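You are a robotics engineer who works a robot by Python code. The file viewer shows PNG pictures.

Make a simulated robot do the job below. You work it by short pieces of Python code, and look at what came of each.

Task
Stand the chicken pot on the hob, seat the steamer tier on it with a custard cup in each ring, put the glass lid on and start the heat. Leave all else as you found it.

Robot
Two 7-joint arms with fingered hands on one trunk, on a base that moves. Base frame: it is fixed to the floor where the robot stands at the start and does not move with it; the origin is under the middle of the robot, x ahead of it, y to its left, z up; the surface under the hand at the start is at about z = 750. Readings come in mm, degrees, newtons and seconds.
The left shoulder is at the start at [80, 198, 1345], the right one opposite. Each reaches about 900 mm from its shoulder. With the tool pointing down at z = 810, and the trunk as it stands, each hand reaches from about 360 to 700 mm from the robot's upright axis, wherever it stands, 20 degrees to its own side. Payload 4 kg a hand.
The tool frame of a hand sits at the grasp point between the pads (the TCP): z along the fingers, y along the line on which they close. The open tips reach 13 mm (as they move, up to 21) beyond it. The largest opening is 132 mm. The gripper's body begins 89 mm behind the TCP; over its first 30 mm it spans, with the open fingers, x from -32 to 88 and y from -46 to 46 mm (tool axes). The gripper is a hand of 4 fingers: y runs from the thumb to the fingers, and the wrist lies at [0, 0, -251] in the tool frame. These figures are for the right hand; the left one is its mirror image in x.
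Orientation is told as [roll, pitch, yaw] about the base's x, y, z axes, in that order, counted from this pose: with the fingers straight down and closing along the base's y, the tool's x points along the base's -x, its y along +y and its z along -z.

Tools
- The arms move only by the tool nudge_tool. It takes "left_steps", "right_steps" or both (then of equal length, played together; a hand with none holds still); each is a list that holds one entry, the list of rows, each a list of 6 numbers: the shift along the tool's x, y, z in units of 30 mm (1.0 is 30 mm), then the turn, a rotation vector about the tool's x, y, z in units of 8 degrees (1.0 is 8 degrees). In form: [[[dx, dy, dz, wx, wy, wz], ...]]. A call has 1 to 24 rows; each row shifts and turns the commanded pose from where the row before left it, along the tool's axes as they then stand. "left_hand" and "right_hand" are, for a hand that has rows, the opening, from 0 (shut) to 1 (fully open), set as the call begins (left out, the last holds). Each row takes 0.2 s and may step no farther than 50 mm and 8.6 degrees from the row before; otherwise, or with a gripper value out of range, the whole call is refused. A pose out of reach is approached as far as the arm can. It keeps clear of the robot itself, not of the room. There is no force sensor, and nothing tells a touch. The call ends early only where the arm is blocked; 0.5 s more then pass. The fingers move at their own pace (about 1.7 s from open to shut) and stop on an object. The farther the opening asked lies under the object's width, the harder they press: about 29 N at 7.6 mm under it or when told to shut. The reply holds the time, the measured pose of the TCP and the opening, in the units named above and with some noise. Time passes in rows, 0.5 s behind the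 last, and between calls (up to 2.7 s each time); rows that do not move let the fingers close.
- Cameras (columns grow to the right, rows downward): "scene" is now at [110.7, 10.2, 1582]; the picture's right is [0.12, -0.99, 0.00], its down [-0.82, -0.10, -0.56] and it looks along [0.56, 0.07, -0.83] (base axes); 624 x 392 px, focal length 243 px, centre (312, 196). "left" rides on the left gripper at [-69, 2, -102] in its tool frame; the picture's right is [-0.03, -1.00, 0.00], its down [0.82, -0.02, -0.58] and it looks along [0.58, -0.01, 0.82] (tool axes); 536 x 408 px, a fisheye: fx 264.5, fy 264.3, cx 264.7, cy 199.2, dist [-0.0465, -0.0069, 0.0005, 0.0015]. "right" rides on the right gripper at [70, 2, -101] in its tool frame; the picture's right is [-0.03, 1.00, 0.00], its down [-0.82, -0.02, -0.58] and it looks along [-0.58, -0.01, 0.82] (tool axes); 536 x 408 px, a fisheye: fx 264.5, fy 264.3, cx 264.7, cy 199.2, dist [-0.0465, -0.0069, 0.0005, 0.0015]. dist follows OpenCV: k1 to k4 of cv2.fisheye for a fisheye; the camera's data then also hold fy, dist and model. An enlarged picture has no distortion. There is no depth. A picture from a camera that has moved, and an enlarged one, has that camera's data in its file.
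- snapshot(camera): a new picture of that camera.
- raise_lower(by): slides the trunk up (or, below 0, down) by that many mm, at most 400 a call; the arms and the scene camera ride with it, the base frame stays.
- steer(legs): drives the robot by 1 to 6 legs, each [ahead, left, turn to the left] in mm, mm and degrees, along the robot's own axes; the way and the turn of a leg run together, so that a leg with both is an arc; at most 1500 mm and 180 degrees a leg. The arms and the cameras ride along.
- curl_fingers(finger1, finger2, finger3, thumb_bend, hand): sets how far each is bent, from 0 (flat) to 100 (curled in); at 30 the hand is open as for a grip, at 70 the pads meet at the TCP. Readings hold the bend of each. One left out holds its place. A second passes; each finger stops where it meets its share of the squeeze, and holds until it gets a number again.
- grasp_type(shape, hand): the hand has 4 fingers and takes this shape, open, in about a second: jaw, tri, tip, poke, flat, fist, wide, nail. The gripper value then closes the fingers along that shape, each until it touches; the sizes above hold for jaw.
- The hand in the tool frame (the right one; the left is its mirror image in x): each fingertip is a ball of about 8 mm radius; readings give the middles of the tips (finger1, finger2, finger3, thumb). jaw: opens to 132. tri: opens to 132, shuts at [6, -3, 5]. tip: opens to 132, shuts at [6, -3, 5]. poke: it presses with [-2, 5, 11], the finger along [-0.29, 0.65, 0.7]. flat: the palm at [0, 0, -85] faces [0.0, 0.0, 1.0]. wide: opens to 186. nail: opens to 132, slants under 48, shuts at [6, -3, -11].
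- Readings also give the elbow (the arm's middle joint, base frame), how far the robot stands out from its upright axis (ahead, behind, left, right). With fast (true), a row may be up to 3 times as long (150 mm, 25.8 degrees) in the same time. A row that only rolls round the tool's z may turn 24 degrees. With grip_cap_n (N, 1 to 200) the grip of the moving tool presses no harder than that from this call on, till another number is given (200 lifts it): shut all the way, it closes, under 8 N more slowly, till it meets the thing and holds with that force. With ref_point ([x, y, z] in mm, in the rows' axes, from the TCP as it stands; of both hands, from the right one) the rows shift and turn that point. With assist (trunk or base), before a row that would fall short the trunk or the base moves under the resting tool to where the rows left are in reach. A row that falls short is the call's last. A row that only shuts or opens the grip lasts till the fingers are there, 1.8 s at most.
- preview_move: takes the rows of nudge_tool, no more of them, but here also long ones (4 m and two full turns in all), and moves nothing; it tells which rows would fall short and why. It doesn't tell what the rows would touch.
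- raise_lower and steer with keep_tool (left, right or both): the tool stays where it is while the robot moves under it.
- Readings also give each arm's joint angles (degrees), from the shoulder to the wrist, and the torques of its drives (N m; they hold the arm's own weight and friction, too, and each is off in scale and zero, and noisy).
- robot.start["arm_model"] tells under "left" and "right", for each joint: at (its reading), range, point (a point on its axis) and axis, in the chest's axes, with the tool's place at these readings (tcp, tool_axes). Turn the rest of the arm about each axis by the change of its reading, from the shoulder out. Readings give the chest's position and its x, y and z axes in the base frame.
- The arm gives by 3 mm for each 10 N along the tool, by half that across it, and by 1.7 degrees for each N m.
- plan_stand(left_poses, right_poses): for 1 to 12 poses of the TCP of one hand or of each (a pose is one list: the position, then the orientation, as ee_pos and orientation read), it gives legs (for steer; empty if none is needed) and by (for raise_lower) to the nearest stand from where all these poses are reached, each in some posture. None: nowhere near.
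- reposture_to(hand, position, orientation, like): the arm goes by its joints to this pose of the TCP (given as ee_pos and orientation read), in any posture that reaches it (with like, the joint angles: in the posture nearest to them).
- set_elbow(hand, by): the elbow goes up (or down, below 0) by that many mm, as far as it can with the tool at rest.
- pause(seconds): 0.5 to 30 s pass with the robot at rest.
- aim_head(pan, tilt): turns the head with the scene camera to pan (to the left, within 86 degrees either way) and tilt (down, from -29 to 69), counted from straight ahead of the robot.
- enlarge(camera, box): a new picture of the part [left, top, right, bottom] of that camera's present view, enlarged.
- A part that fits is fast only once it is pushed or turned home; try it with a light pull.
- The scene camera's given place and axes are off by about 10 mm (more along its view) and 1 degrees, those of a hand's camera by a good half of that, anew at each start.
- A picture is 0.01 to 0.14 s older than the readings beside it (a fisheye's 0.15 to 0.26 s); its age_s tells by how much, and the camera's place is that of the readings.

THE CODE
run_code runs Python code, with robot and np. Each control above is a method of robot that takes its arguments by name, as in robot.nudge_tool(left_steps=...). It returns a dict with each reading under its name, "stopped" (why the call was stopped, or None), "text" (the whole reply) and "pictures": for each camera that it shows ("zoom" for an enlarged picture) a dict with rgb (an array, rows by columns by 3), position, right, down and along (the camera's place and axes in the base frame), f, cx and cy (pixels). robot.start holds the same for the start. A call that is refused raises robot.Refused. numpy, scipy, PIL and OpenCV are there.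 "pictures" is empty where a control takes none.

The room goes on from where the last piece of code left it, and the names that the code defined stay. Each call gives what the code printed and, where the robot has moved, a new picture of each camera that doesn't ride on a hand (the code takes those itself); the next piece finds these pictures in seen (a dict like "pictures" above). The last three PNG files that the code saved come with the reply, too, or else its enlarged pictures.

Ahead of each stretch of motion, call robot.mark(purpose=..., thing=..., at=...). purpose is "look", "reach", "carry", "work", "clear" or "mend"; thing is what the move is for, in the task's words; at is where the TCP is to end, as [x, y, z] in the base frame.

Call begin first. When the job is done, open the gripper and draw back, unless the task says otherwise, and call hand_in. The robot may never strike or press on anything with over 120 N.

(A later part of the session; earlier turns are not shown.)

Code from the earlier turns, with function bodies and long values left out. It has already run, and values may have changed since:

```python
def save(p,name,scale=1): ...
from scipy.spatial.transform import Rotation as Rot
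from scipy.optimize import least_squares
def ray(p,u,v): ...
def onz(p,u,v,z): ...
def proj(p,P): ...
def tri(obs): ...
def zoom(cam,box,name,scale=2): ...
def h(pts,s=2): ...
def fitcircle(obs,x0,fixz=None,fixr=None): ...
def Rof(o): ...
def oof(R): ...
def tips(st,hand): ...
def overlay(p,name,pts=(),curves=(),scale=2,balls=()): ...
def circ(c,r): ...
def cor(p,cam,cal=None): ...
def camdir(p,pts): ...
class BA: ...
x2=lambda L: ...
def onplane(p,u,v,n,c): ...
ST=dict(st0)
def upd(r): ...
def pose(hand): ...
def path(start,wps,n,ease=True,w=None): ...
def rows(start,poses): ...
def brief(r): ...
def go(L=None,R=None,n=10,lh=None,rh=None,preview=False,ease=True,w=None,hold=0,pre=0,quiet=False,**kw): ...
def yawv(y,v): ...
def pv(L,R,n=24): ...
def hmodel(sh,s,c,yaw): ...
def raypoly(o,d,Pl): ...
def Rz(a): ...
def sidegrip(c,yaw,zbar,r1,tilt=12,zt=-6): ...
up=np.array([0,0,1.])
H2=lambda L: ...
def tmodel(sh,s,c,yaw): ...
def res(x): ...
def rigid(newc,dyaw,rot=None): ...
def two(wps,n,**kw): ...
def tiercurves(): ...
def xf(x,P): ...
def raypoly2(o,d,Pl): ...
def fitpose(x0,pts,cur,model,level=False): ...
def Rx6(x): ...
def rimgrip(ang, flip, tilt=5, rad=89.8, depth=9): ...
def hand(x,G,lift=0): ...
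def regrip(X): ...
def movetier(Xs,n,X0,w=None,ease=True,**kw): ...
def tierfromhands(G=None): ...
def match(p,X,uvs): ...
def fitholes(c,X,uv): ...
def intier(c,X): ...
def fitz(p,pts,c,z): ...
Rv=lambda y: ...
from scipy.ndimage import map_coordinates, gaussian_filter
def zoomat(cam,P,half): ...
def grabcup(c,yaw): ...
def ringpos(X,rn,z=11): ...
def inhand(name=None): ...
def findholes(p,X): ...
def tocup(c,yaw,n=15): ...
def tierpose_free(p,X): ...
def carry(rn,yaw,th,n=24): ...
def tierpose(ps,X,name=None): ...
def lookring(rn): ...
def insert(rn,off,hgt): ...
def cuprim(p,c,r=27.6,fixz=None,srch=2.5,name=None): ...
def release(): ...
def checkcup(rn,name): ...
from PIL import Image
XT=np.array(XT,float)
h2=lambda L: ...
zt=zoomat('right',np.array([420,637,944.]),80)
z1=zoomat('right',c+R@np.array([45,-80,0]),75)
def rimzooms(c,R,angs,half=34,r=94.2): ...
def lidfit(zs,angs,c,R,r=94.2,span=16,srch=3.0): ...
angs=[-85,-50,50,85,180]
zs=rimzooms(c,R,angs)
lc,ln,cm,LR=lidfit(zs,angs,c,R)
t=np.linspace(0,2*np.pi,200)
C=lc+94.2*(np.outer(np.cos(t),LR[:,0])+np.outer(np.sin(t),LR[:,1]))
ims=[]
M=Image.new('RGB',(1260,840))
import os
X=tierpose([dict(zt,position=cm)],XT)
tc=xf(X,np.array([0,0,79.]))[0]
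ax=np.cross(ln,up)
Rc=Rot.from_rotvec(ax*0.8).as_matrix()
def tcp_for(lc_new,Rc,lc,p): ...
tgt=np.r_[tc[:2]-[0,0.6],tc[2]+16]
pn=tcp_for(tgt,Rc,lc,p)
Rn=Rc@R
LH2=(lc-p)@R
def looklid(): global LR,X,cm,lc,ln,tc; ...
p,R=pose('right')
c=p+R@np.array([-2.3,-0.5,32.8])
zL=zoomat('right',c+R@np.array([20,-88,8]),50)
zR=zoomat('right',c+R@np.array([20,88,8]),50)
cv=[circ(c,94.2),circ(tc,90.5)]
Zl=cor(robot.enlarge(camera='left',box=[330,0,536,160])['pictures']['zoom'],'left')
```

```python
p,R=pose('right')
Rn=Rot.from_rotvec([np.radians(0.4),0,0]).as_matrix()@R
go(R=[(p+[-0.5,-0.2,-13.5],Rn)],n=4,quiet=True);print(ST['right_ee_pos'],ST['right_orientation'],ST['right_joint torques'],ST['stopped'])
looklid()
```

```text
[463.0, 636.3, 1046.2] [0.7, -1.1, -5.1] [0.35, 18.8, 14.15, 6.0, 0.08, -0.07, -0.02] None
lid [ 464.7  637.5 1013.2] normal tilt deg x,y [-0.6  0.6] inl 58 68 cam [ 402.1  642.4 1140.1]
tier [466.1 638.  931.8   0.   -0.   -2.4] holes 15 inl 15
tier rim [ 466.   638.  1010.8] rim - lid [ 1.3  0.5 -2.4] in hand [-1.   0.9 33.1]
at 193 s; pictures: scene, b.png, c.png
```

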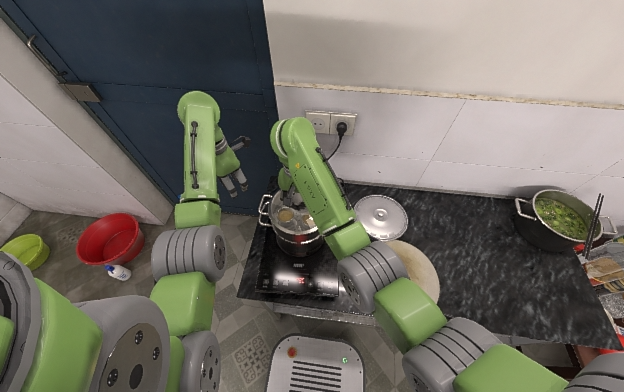

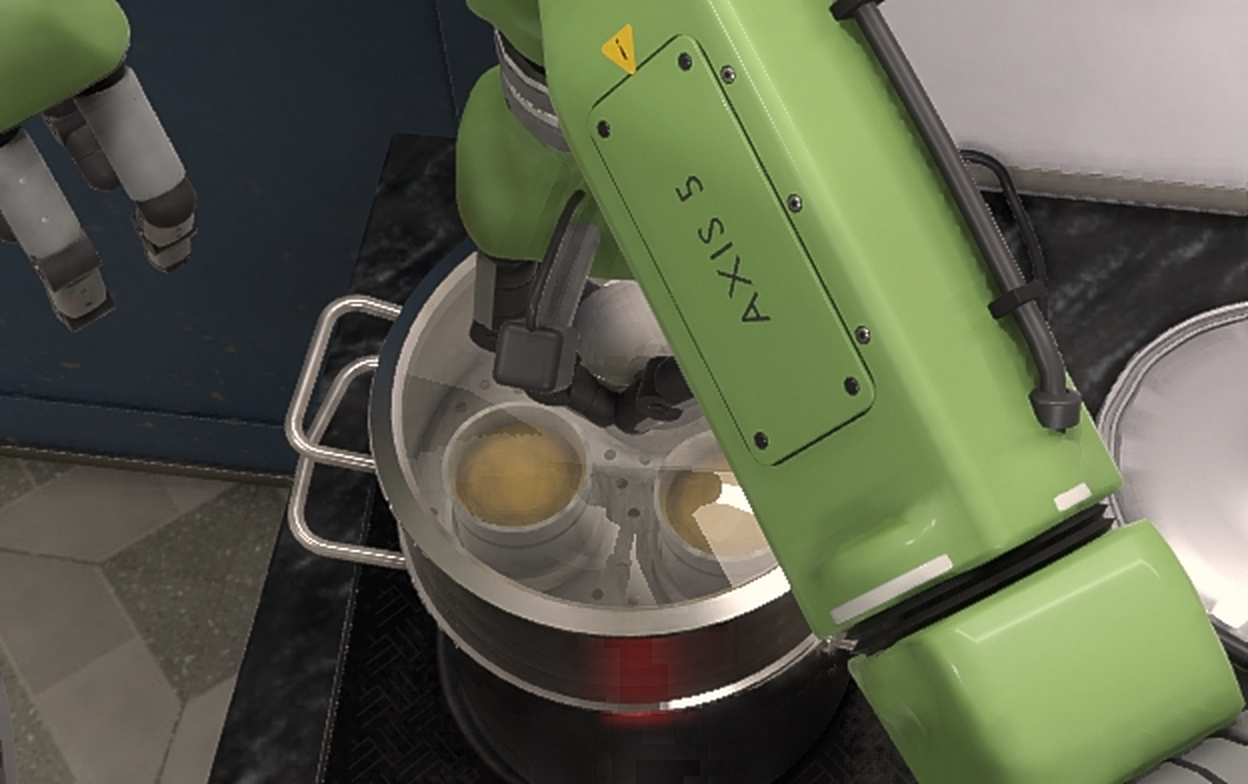

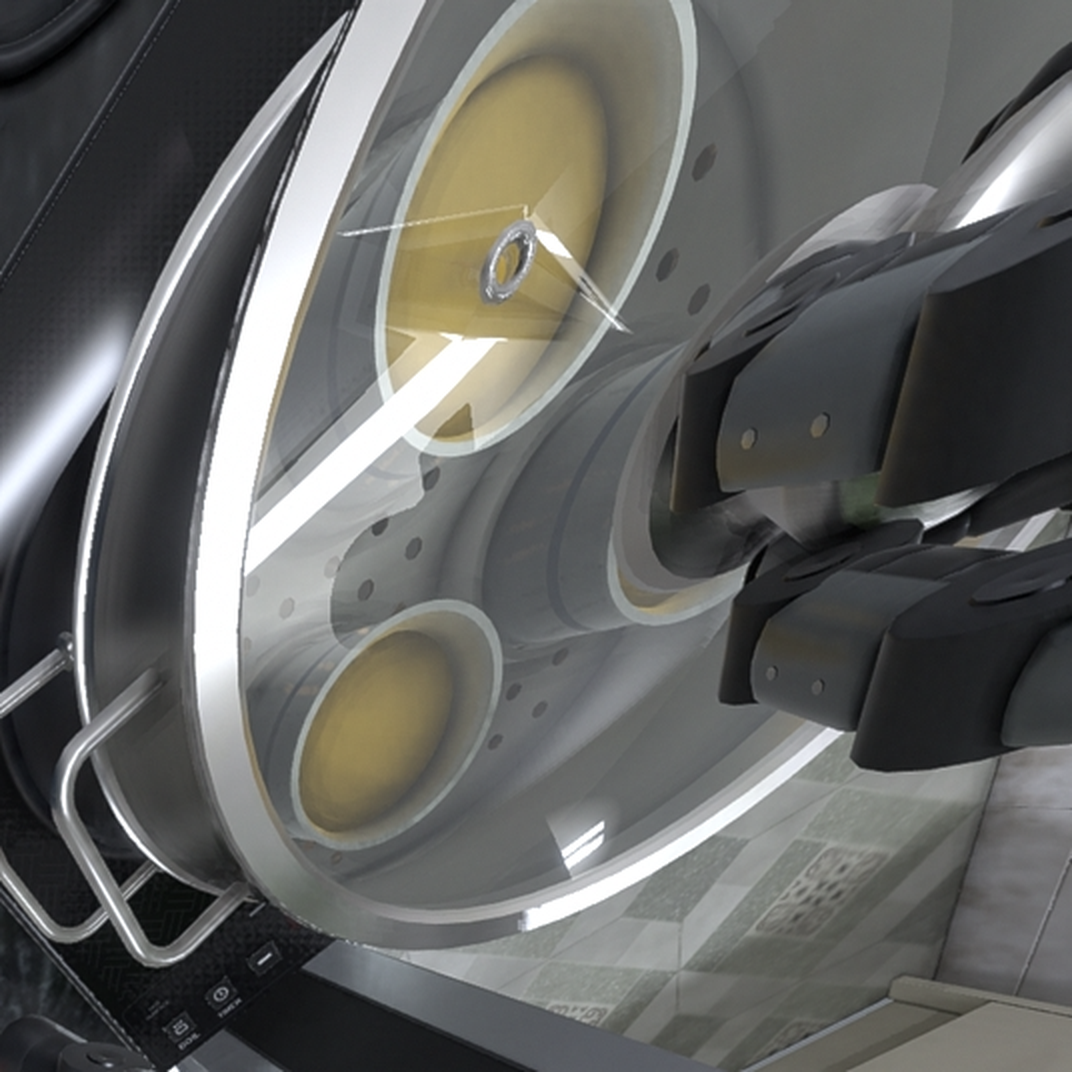

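```python
p,R=pose('right')
go(R=[(p+[0.6,0,-1.3],R)],n=1,quiet=True)
p,R=pose('right')
robot.mark(purpose='clear',thing='glass lid',at=(p+[0,0,40]).tolist())
go(R=[(p+[0,0,40],R)],n=4,pre=4,rh=0.48,quiet=True);print(ST['t'],ST['right_ee_pos'],ST['right_finger_gap'],ST['stopped'])
p,R=pose('right')
c=np.array([465.5,637.5,1012.]);Rl=Rv(-5);an2=[-85,-50,-15,15,50,85,180]
zs=rimzooms(c,Rl,an2);lc,ln,cm,LR=lidfit(zs,an2,c,Rl,srch=2.5)
zt=zoomat('right',np.array([430,637,944.]),85)
X=tierpose([dict(zt,position=cm)],XT);tc=xf(X,np.array([0,0,79.]))[0];print('rim - lid',tc-lc)
overlay(cor(robot.snapshot(camera='right')['pictures']['right'],'right'),'a.png')
Zs=zoomat('scene',tc,46);overlay(Zs,'b.png')
Zl=cor(robot.enlarge(camera='left',box=[330,0,536,160])['pictures']['zoom'],'left');overlay(Zl,'c.png')
```

```text
196.3 [462.0, 637.0, 1085.1] 63.2 None
lid [ 464.4  632.8 1011.3] normal tilt deg x,y [-0.3 -6.9] inl 57 104 cam [ 402.9  641.3 1178.8]
tier [465.1 636.2 933.3   0.   -0.1  -2.2] holes 29 inl 29
rim - lid [0.6 3.3 1. ]
at 196 s; pictures: scene, a.png, b.png, c.png
```

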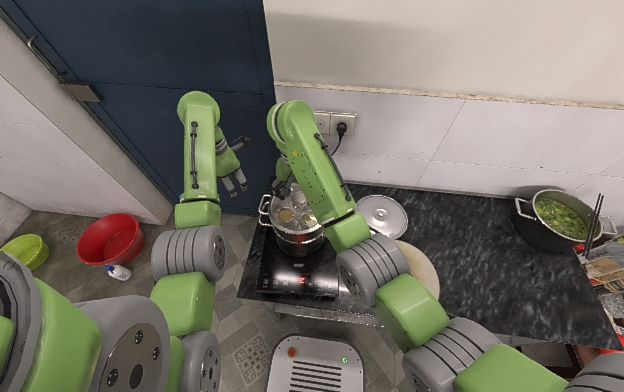

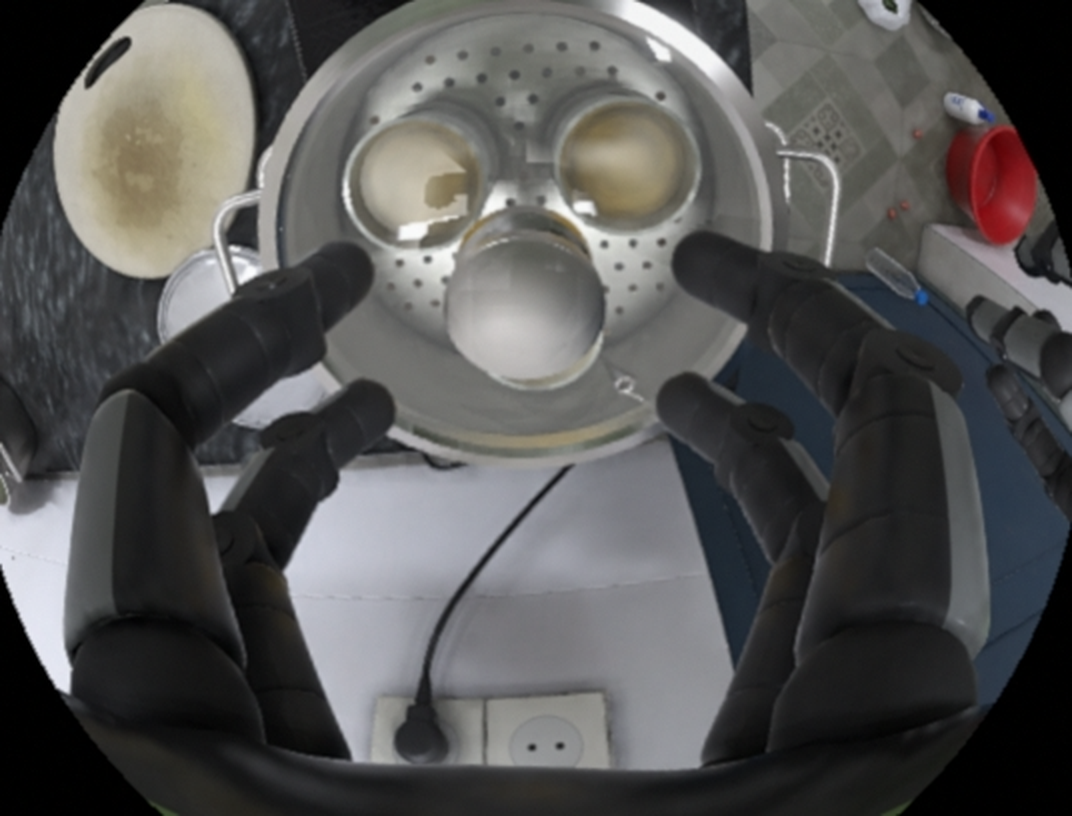

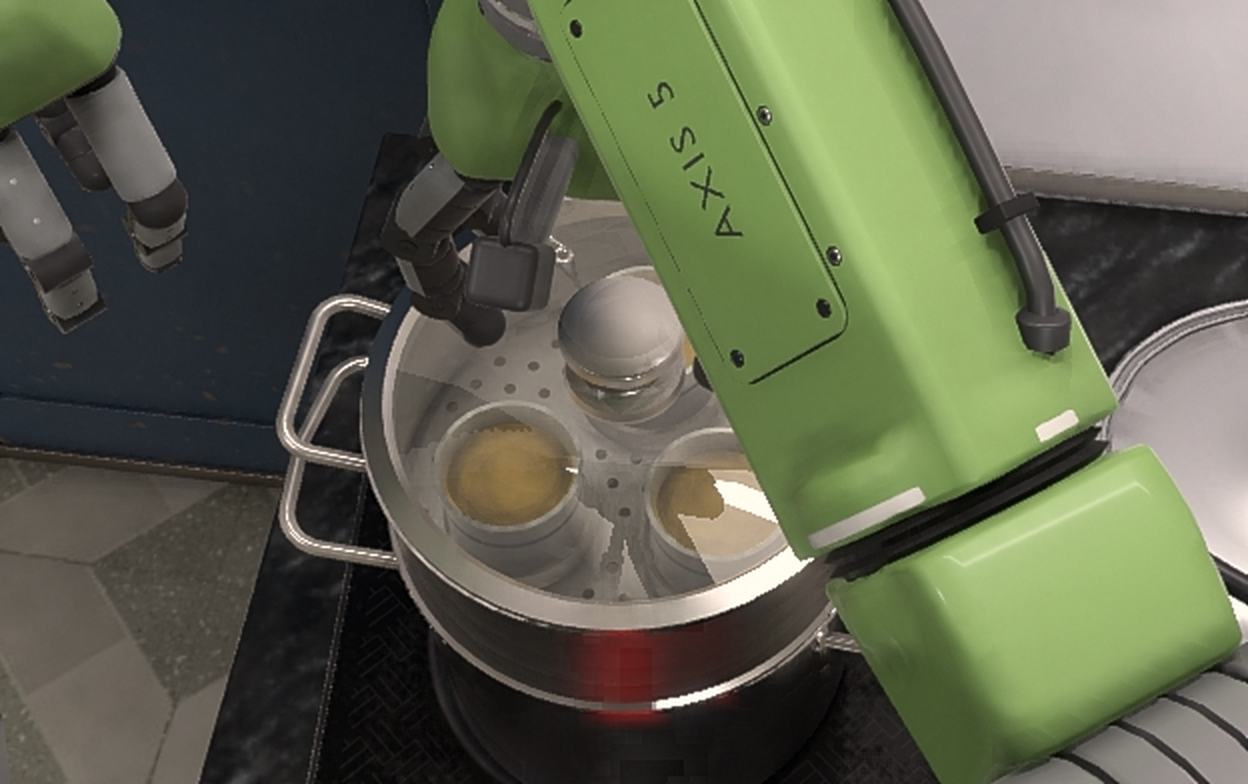

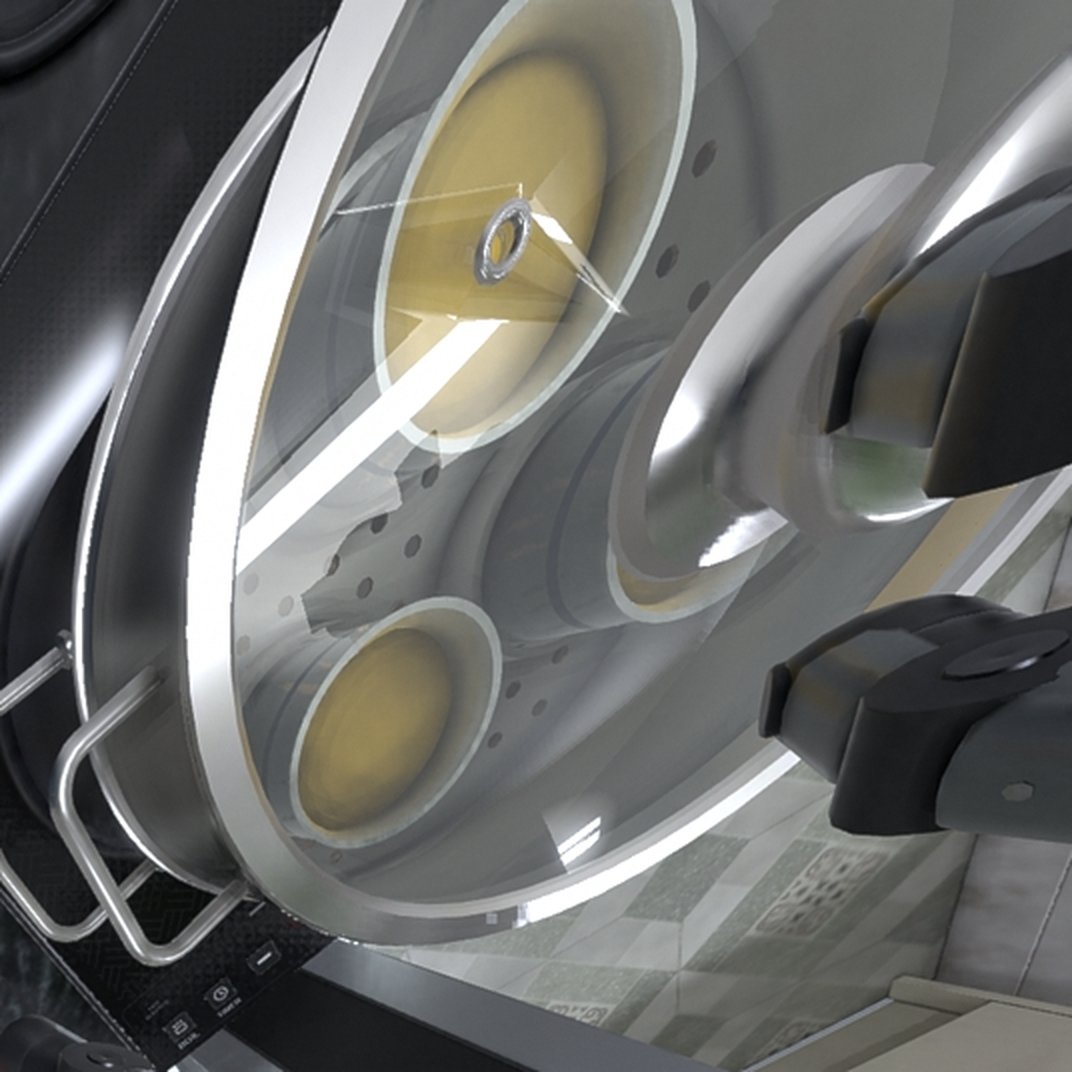

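```python
cl=tc+[1.0,0,1.0]
ims=[]
for i,z in enumerate(zs[:6]):
    overlay(dict(z,position=cm),'t.png',curves=[circ(cl,94.2)],scale=1);ims.append(Image.open('t.png').resize((420,420)).copy())
os.remove('t.png')
M=Image.new('RGB',(1260,840));[M.paste(im,(420*(i%3),420*(i//3))) for i,im in enumerate(ims)];M.save('a.png')
overlay(Zl,'b.png',curves=[circ(cl+[0,1.5,0],94.2)])
Kp=zoomat('scene',np.array([295,615,813.]),48);overlay(Kp,'c.png',pts=[np.array([292,547,813.])])
```

```text
at 196 s; pictures: a.png, b.png, c.png
```

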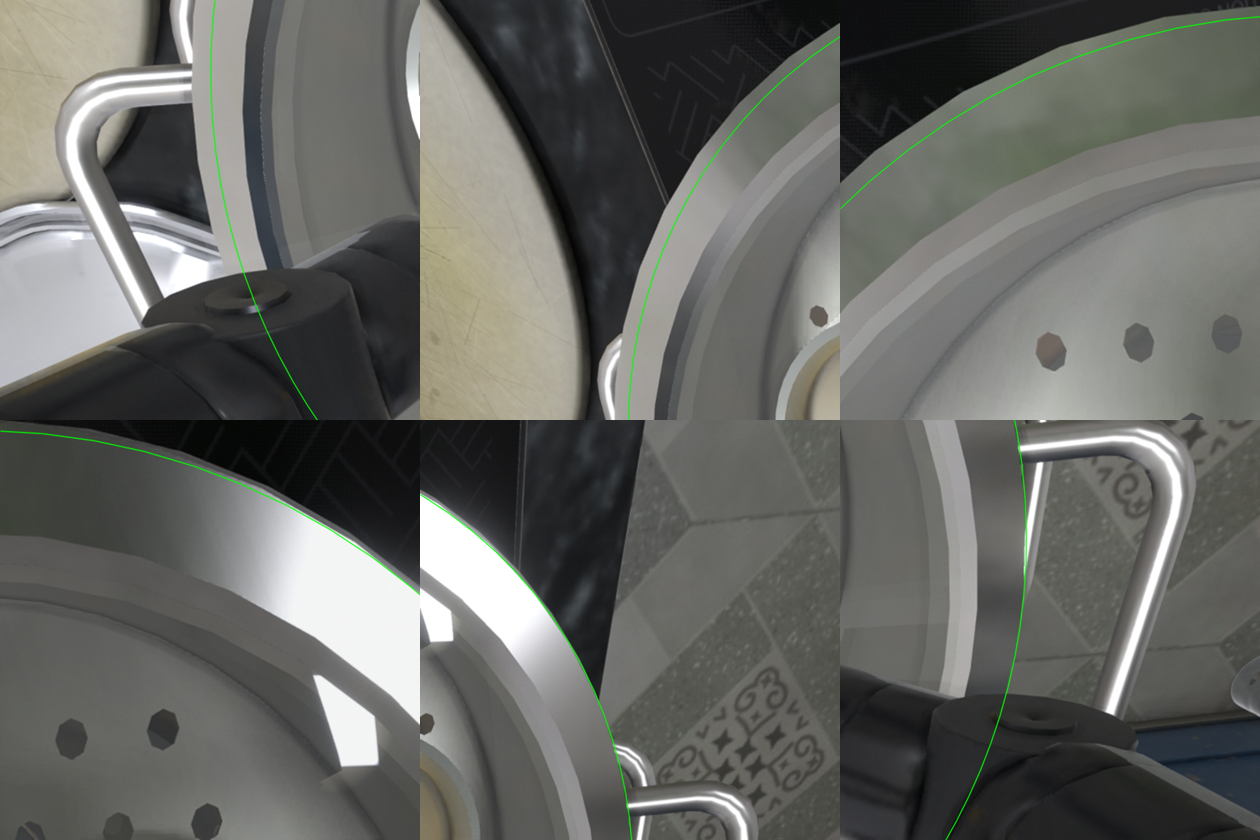

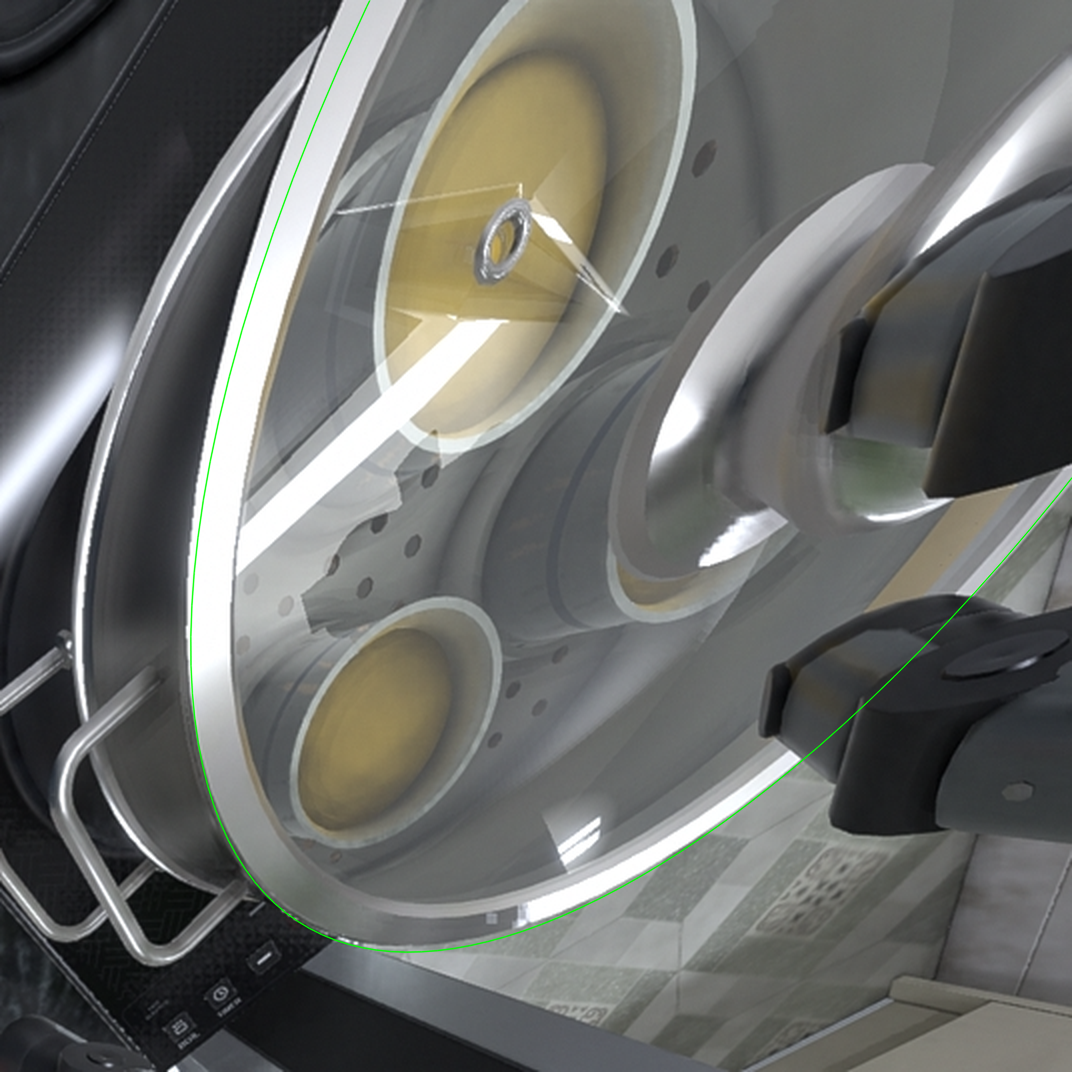

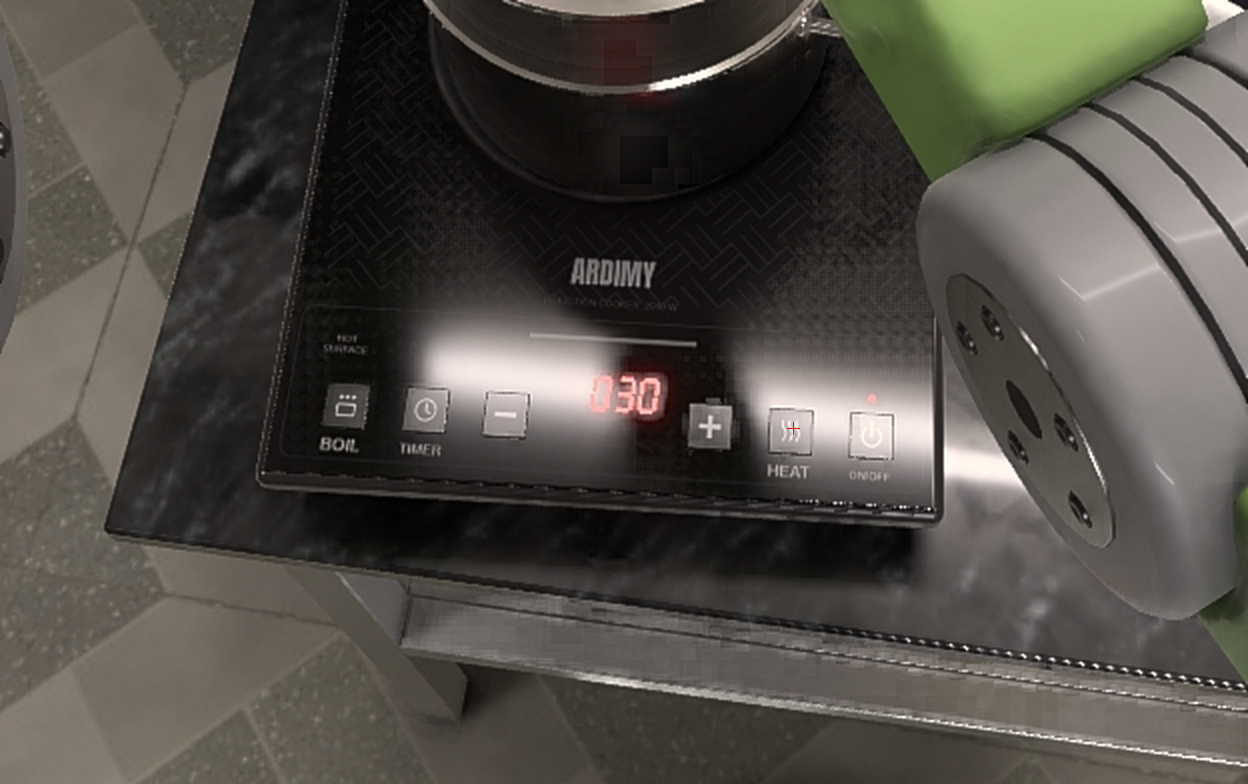

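```python
print(onz(Kp,*h2([(791,431)])[0],813))
s=pose('right')
for mid in([385,545,1065],[400,520,1070],[420,490,1072]):
    W=[(np.array([445,585,1085.]),Rv(0)),(np.array(mid,float),Rv(6)),(np.array([320,515,965.]),Rv(14)),(np.array([291,546,868.]),Rv(18))]
    rw=[rows(s,path(s,W,12,True,None))];t=robot.preview_move(right_steps=rw)['text'];print(mid,max(np.linalg.norm(x[:3])*30 for x in rw[0]),t[:400].split('right fingertips')[0])
```

```text
[290.8 547.6 813. ]
[385, 545, 1065] 42.835855507674474 every row is in reach

[400, 520, 1070] 46.155933088287405 every row is in reach

[420, 490, 1072] 51.99316322289465 every row is in reach
at 196 s; pictures: scene
```

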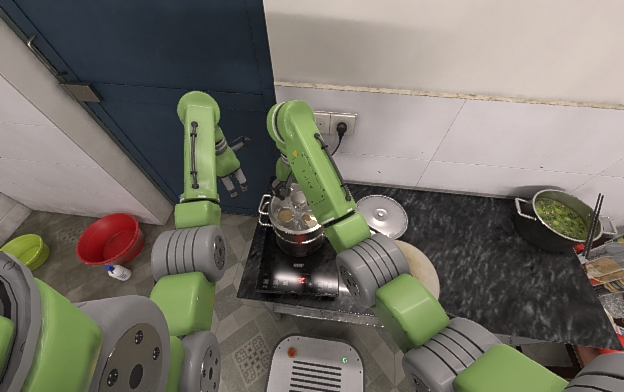

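```python
W=[(np.array([440,585,1084.]),Rv(0)),(np.array([378,522,1066.]),Rv(6)),(np.array([314,515,975.]),Rv(14)),(np.array([291,546,866.]),Rv(18))]
HP=np.array([[sx*27,sy*y,z] for sx in(-1,1) for sy in(-1,1) for y,z in((48,13),(72,-35),(60,-89))]+[[-35,sy*46,-100] for sy in(-1,1)],float)
mn=1e9
for q,Qq in path(s,W,60,True,None):
    P=q+HP@Qq.T
    dr=np.hypot(P[:,0]-466,P[:,1]-637)
    d=np.hypot(np.maximum(dr-97,0),np.maximum(P[:,2]-1025,0))
    dh=np.linalg.norm(np.maximum(np.maximum([422,495,900]-P,P-[510,560,1005]),0),axis=1)
    mn=min(mn,d.min(),dh.min())
rw=[rows(s,path(s,W,13,True,None))];t=robot.preview_move(right_steps=rw)['text'];print(mn,max(np.linalg.norm(x[:3])*30 for x in rw[0]),t[:300])
if mn>20 and 'every row' in t:
    robot.mark(purpose='reach',thing='HEAT key of the hob',at=[291,547,826])
    r=go(R=W,n=13)
    if r['stopped'] is None:
        r=upd(robot.grasp_type(shape='poke',hand='right'));print(ST['right_fingertips'],ST['right_bend'],ST['right_ee_pos'])
    Zp=cor(robot.snapshot(camera='right')['pictures']['right'],'right');overlay(Zp,'a.png',pts=[np.array([291,547.5,813.])])
    Zs=zoomat('scene',tc,46);overlay(Zs,'b.png')
```

```text
17.92169456929436 41.48736842332537 every row is in reach
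right fingertips at the last pose, as now bent (base frame): [[262.0, 576.0, 861.0], [296.0, 588.0, 861.0], [321.0, 512.0, 861.0], [287.0, 501.0, 861.0]]
at 196 s; pictures: scene
```

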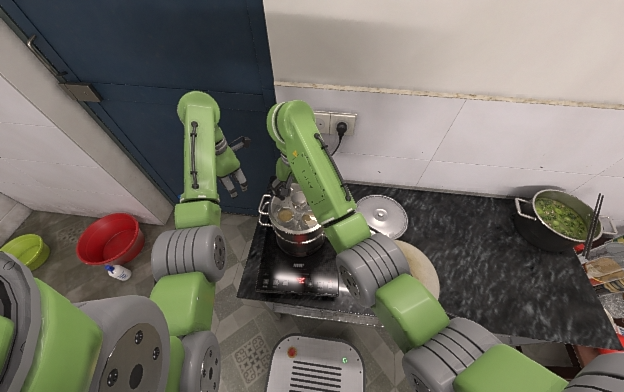

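```python
W=[(np.array([438,582,1084.]),Rv(0)),(np.array([368,512,1068.]),Rv(6)),(np.array([305,512,978.]),Rv(14)),(np.array([291,546,866.]),Rv(18))]
mn=1e9
for q,Qq in path(s,W,60,True,None):
    P=q+HP@Qq.T
    dr=np.hypot(P[:,0]-466,P[:,1]-637)
    d=np.hypot(np.maximum(dr-97,0),np.maximum(P[:,2]-1025,0))
    dh=np.linalg.norm(np.maximum(np.maximum([422,495,900]-P,P-[510,560,1005]),0),axis=1)
    mn=min(mn,d.min(),dh.min())
rw=[rows(s,path(s,W,13,True,None))];t=robot.preview_move(right_steps=rw)['text'];print(mn,max(np.linalg.norm(x[:3])*30 for x in rw[0]),t[:300])
if mn>20 and 'every row' in t:
    robot.mark(purpose='reach',thing='HEAT key of the hob',at=[291,547,826])
    r=go(R=W,n=13)
    if r['stopped'] is None:
        r=upd(robot.grasp_type(shape='poke',hand='right'));print(ST['right_fingertips'],ST['right_bend'],ST['right_ee_pos'])
    Zp=cor(robot.snapshot(camera='right')['pictures']['right'],'right');overlay(Zp,'a.png',pts=[np.array([291,547.5,813.])])
    Zs=zoomat('scene',tc,46);overlay(Zs,'b.png')
```

```text
29.23496219275415 43.83301225669256 every row is in reach
right fingertips at the last pose, as now bent (base frame): [[262.0, 577.0, 861.0], [296.0, 588.0, 861.0], [321.0, 512.0, 861.0], [287.0, 501.0, 861.0]]
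t 200.1 stopped None
left [481.2, 832.9, 1062.8] [-4.4, -0.5, -43.9] gap 30.6 q [15.3, -0.7, 73.0, 37.1, 63.3, -148.4, 92.3] tq [0.03, 13.48, 12.87, 6.16, 0.12, 0.1, -0.08]
right [291.9, 544.1, 865.5] [0.2, 0.3, 18.1] gap 63.2 q [-40.6, -24.8, 47.1, 70.8, 142.4, 114.2, 74.9] tq [0.03, 7.13, 10.81, 5.67, 0.0, 0.07, -0.03]
base [-44.0, 522.4, 0.5] chest [-40.3, 525.1, 1431.6]
["right joints allow a turn about the tool's z of: [100.0, -250.0]"]
[[18.3, 7.6, -30.6], [-17.4, 9.0, -31.5], [-17.2, -9.0, -29.9], [2.0, 3.2, 5.9]] [81.0, 81.0, 80.0, 30.0] [292.0, 543.6, 866.0]
at 202 s; pictures: scene, a.png, b.png
```

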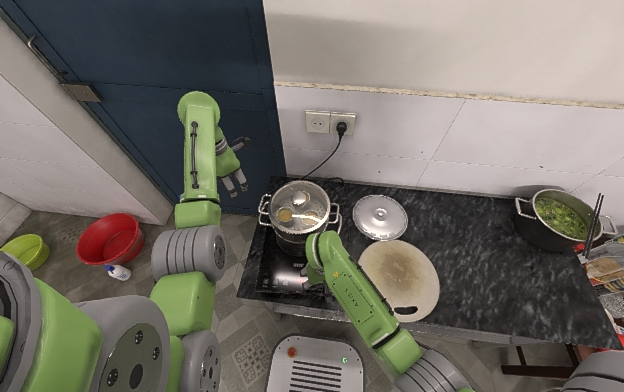

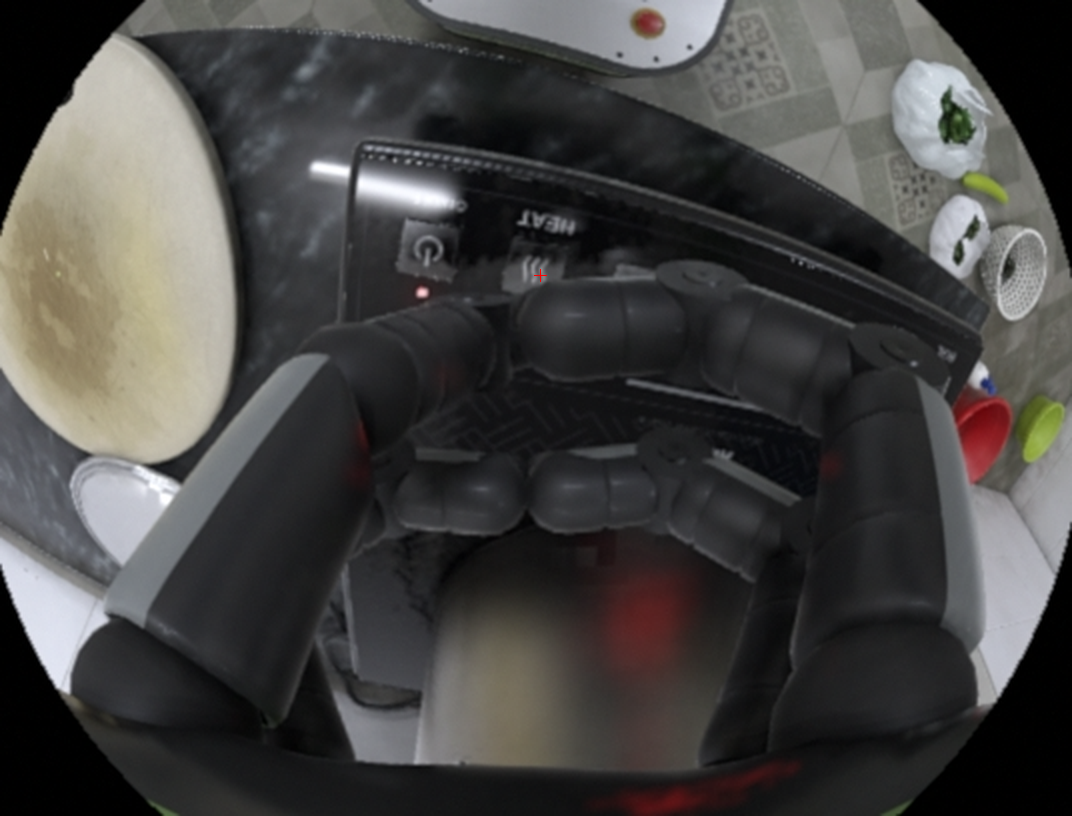

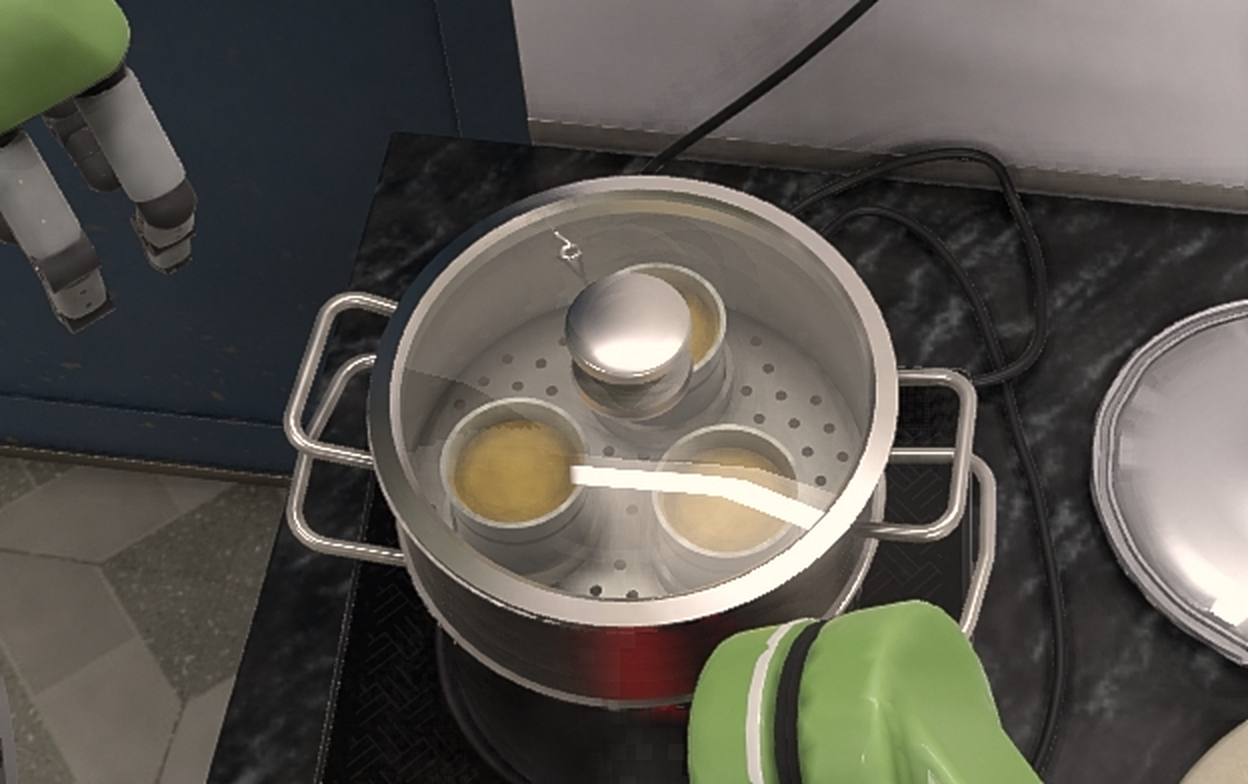

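```python
zk=zoomat('right',np.array([291,535,813.]),55);overlay(zk,'a.png',pts=[np.array([291,547.5,813.])])
print(tri([(Kp,*h2([(791,431)])[0]),(Zp,*h2([(535,270)])[0]),(z1,*h2([(947,477)])[0])]))
print(tri([(Kp,*h2([(871,436)])[0]),(Zp,*h2([(428,251)])[0]),(z1,*h2([(878,499)])[0])]))
print(onz(Zp,*h2([(535,270)])[0],813))
print(tips(ST,'right'))
```

```text
(array([291.2, 547.8, 808.2]), [0.7816970613063987, 1.8474526665194857, 2.29707827889046])
(array([293.3, 514.6, 808.7]), [0.49828081701982146, 2.320175534741703, 2.190312547725835])
[289.8 545.4 813. ]
[[272.4 545.1 896.7]
 [305.9 557.5 897.4]
 [311.3 540.3 895.8]
 [289.1 546.  860.1]]
at 202 s; pictures: a.png
```

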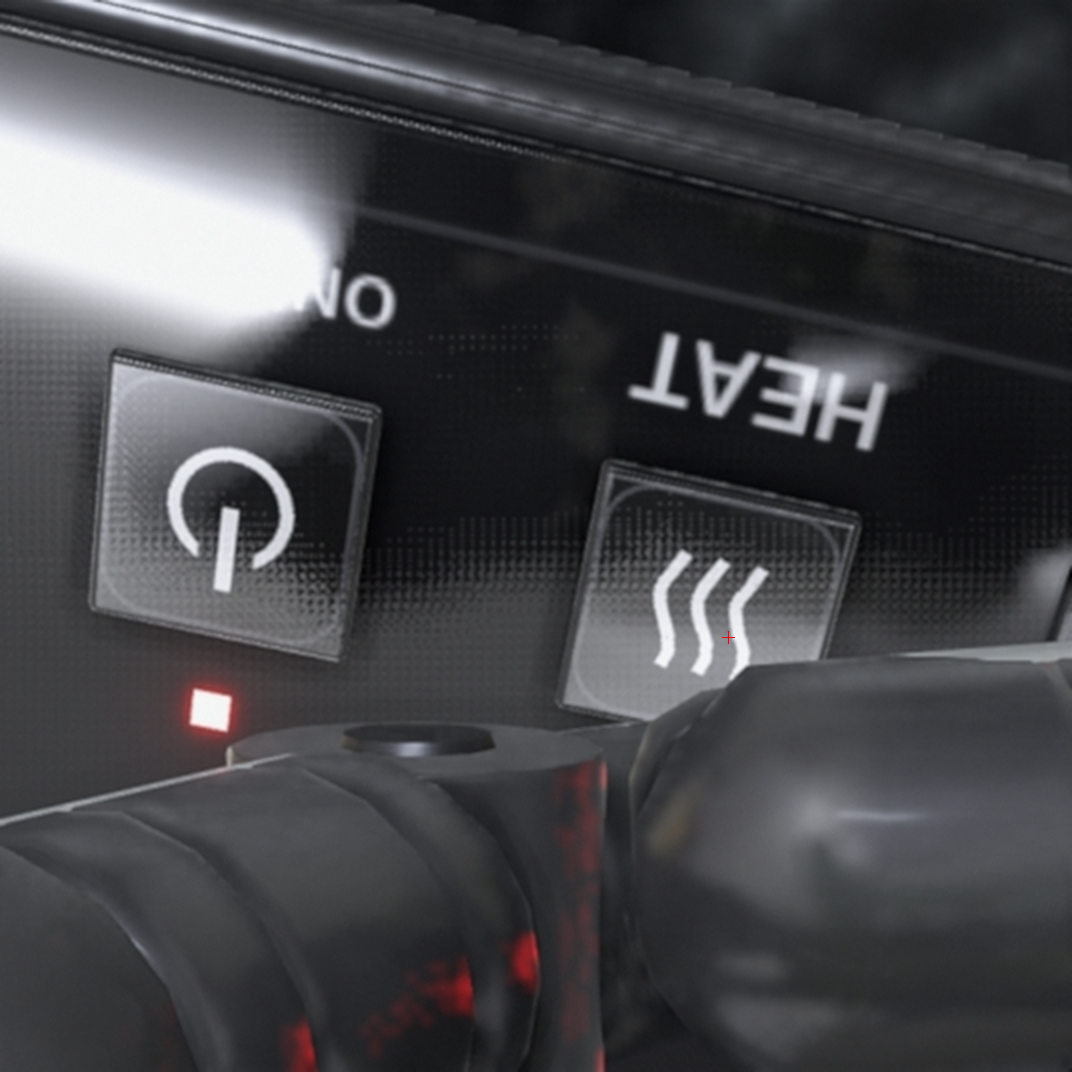

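```python
ks=[onz(Kp,*h2([q])[0],812) for q in[(346,406),(426,410),(506,414),(710,426),(791,431),(871,436)]]
print(np.array(ks),np.linalg.norm(np.diff(ks,axis=0),axis=1))
for z in(806,809,812,815):
    a=onz(zk,*h2([(115,350)])[0],z);b=onz(zk,*h2([(607,460)])[0],z);c_=onz(zk,*h2([(382,407)])[0],z);d=onz(zk,*h2([(861,513)])[0],z)
    print(z,np.linalg.norm(a-b),np.linalg.norm(c_-d),np.linalg.norm(a-c_),onz(zk,*h2([(706,614)])[0],z))
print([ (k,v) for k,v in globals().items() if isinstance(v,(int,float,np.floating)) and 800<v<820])
```

```text
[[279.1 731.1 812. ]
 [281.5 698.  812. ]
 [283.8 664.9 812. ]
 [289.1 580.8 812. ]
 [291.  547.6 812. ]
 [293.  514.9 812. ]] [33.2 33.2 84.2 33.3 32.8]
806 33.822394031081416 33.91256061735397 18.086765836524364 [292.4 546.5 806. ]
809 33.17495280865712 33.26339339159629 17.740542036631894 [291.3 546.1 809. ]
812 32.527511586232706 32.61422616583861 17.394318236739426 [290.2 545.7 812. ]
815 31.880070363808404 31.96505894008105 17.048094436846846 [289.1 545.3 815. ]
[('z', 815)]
at 202 s; pictures: none, as the robot has not moved
```

```python
p,R=pose('right');tip=tips(ST,'right')[3]
key=np.array([291,546.3,810.])
pe=p+(key+[0,0,8-4]-tip);print(pe)
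robot.mark(purpose='work',thing='HEAT key of the hob',at=pe.tolist())
seq=[pe+[0,0,30],pe+[0,0,14],pe+[0,0,5],pe,pe,pe+[0,0,8],pe+[0,-4,28],pe+[0,-18,50],pe+[0,-36,62],pe+[0,-45,66]]
rw=[rows((p,R),[(q,R) for q in seq])]
t=robot.preview_move(right_steps=rw)['text'];print(t[:200])
if 'every row' in t:
    r=upd(robot.nudge_tool(right_steps=rw));brief(r)
    Kp2=zoomat('scene',np.array([295,615,813.]),48);overlay(Kp2,'a.png')
    zk2=zoomat('right',np.array([295,575,810.]),95);overlay(zk2,'b.png')
```

```text
[293.9 543.9 819.9]
every row is in reach
right fingertips at the last pose, as now bent (base frame): [[274.0, 501.0, 917.0], [308.0, 514.0, 917.0], [313.0, 496.0, 916.0], [291.0, 502.0, 880.0]]
t 204.1 stopped None
left [479.8, 831.2, 1062.7] [-4.4, -0.5, -43.9] gap 30.6 q [15.3, -0.7, 74.4, 36.1, 64.2, -149.5, 93.2] tq [0.15, 13.25, 12.99, 6.01, 0.14, 0.1, -0.06]
right [294.9, 499.1, 883.9] [0.3, 0.3, 18.1] gap 0.1 q [-34.1, -31.6, 50.5, 78.1, 139.4, 119.9, 65.2] tq [-0.15, 6.08, 10.73, 5.41, -0.05, 0.12, -0.02]
base [-44.0, 522.4, 0.5] chest [-39.9, 524.4, 1425.3]
["right joints allow a turn about the tool's z of: [110.0, -250.0]"]
at 204 s; pictures: scene, a.png, b.png
```

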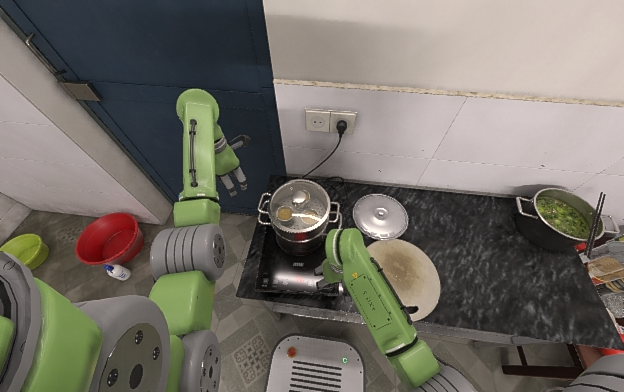

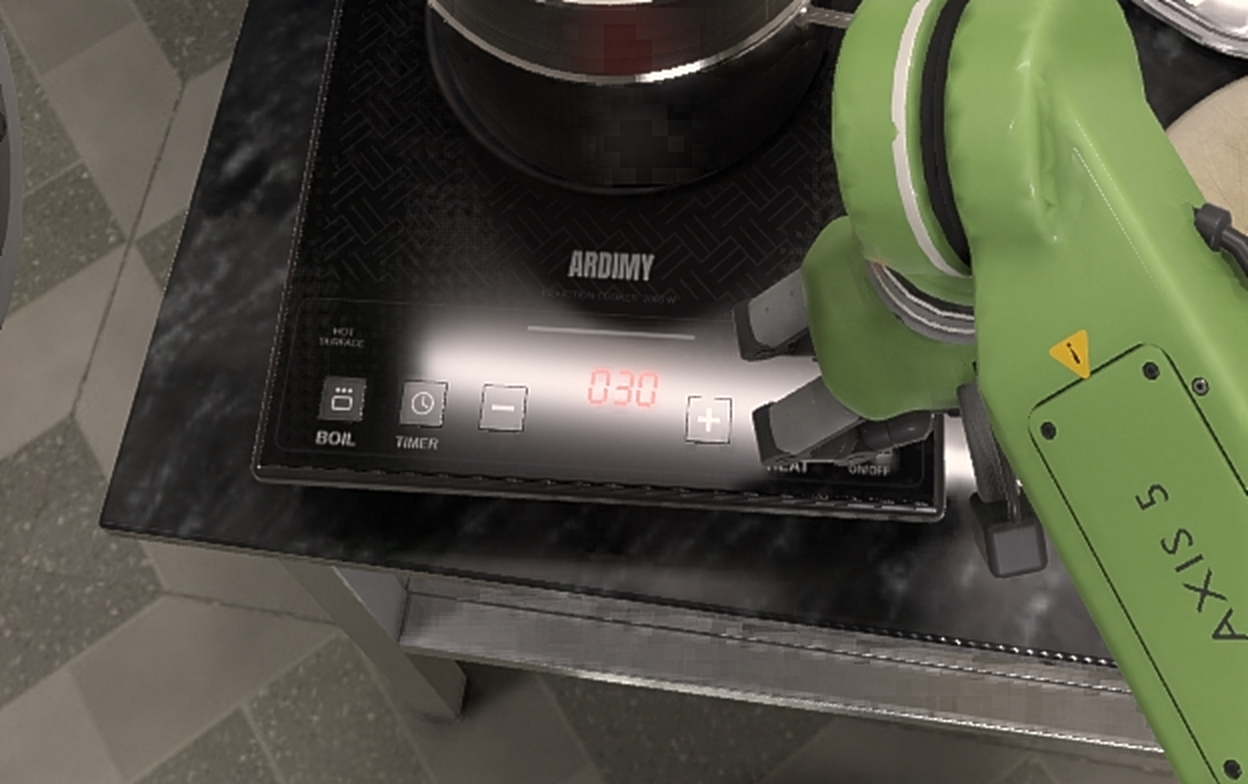

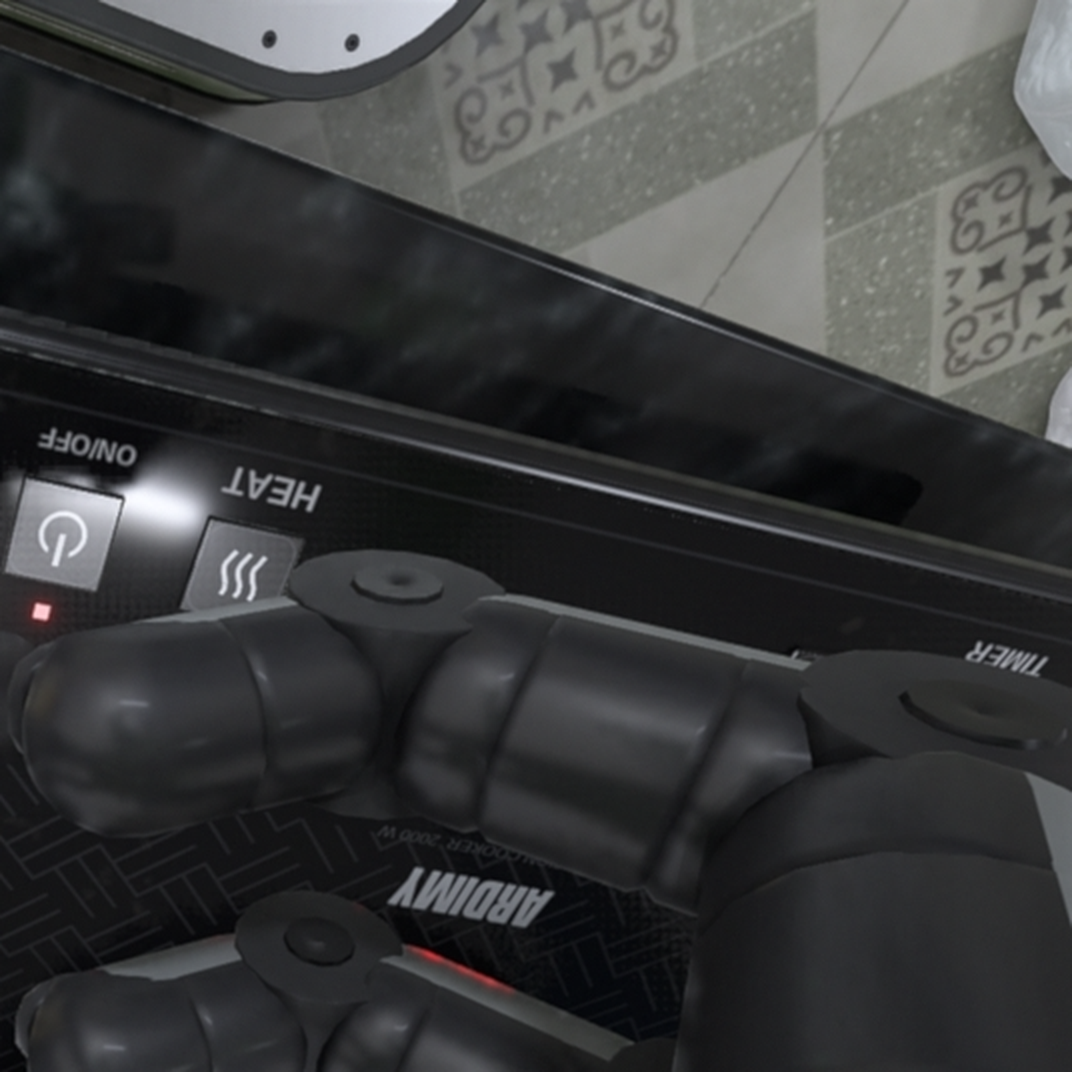

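```python
a=zoomat('scene',np.array([305,610,811.]),22);overlay(a,'a.png')
b=cor(robot.enlarge(camera='left',box=[370,80,460,170])['pictures']['zoom'],'left');overlay(b,'b.png',pts=[np.array([300,615,810.])])
c=cor(robot.snapshot(camera='right')['pictures']['right'],'right');overlay(c,'c.png')
```

```text
at 204 s; pictures: a.png, b.png, c.png
```

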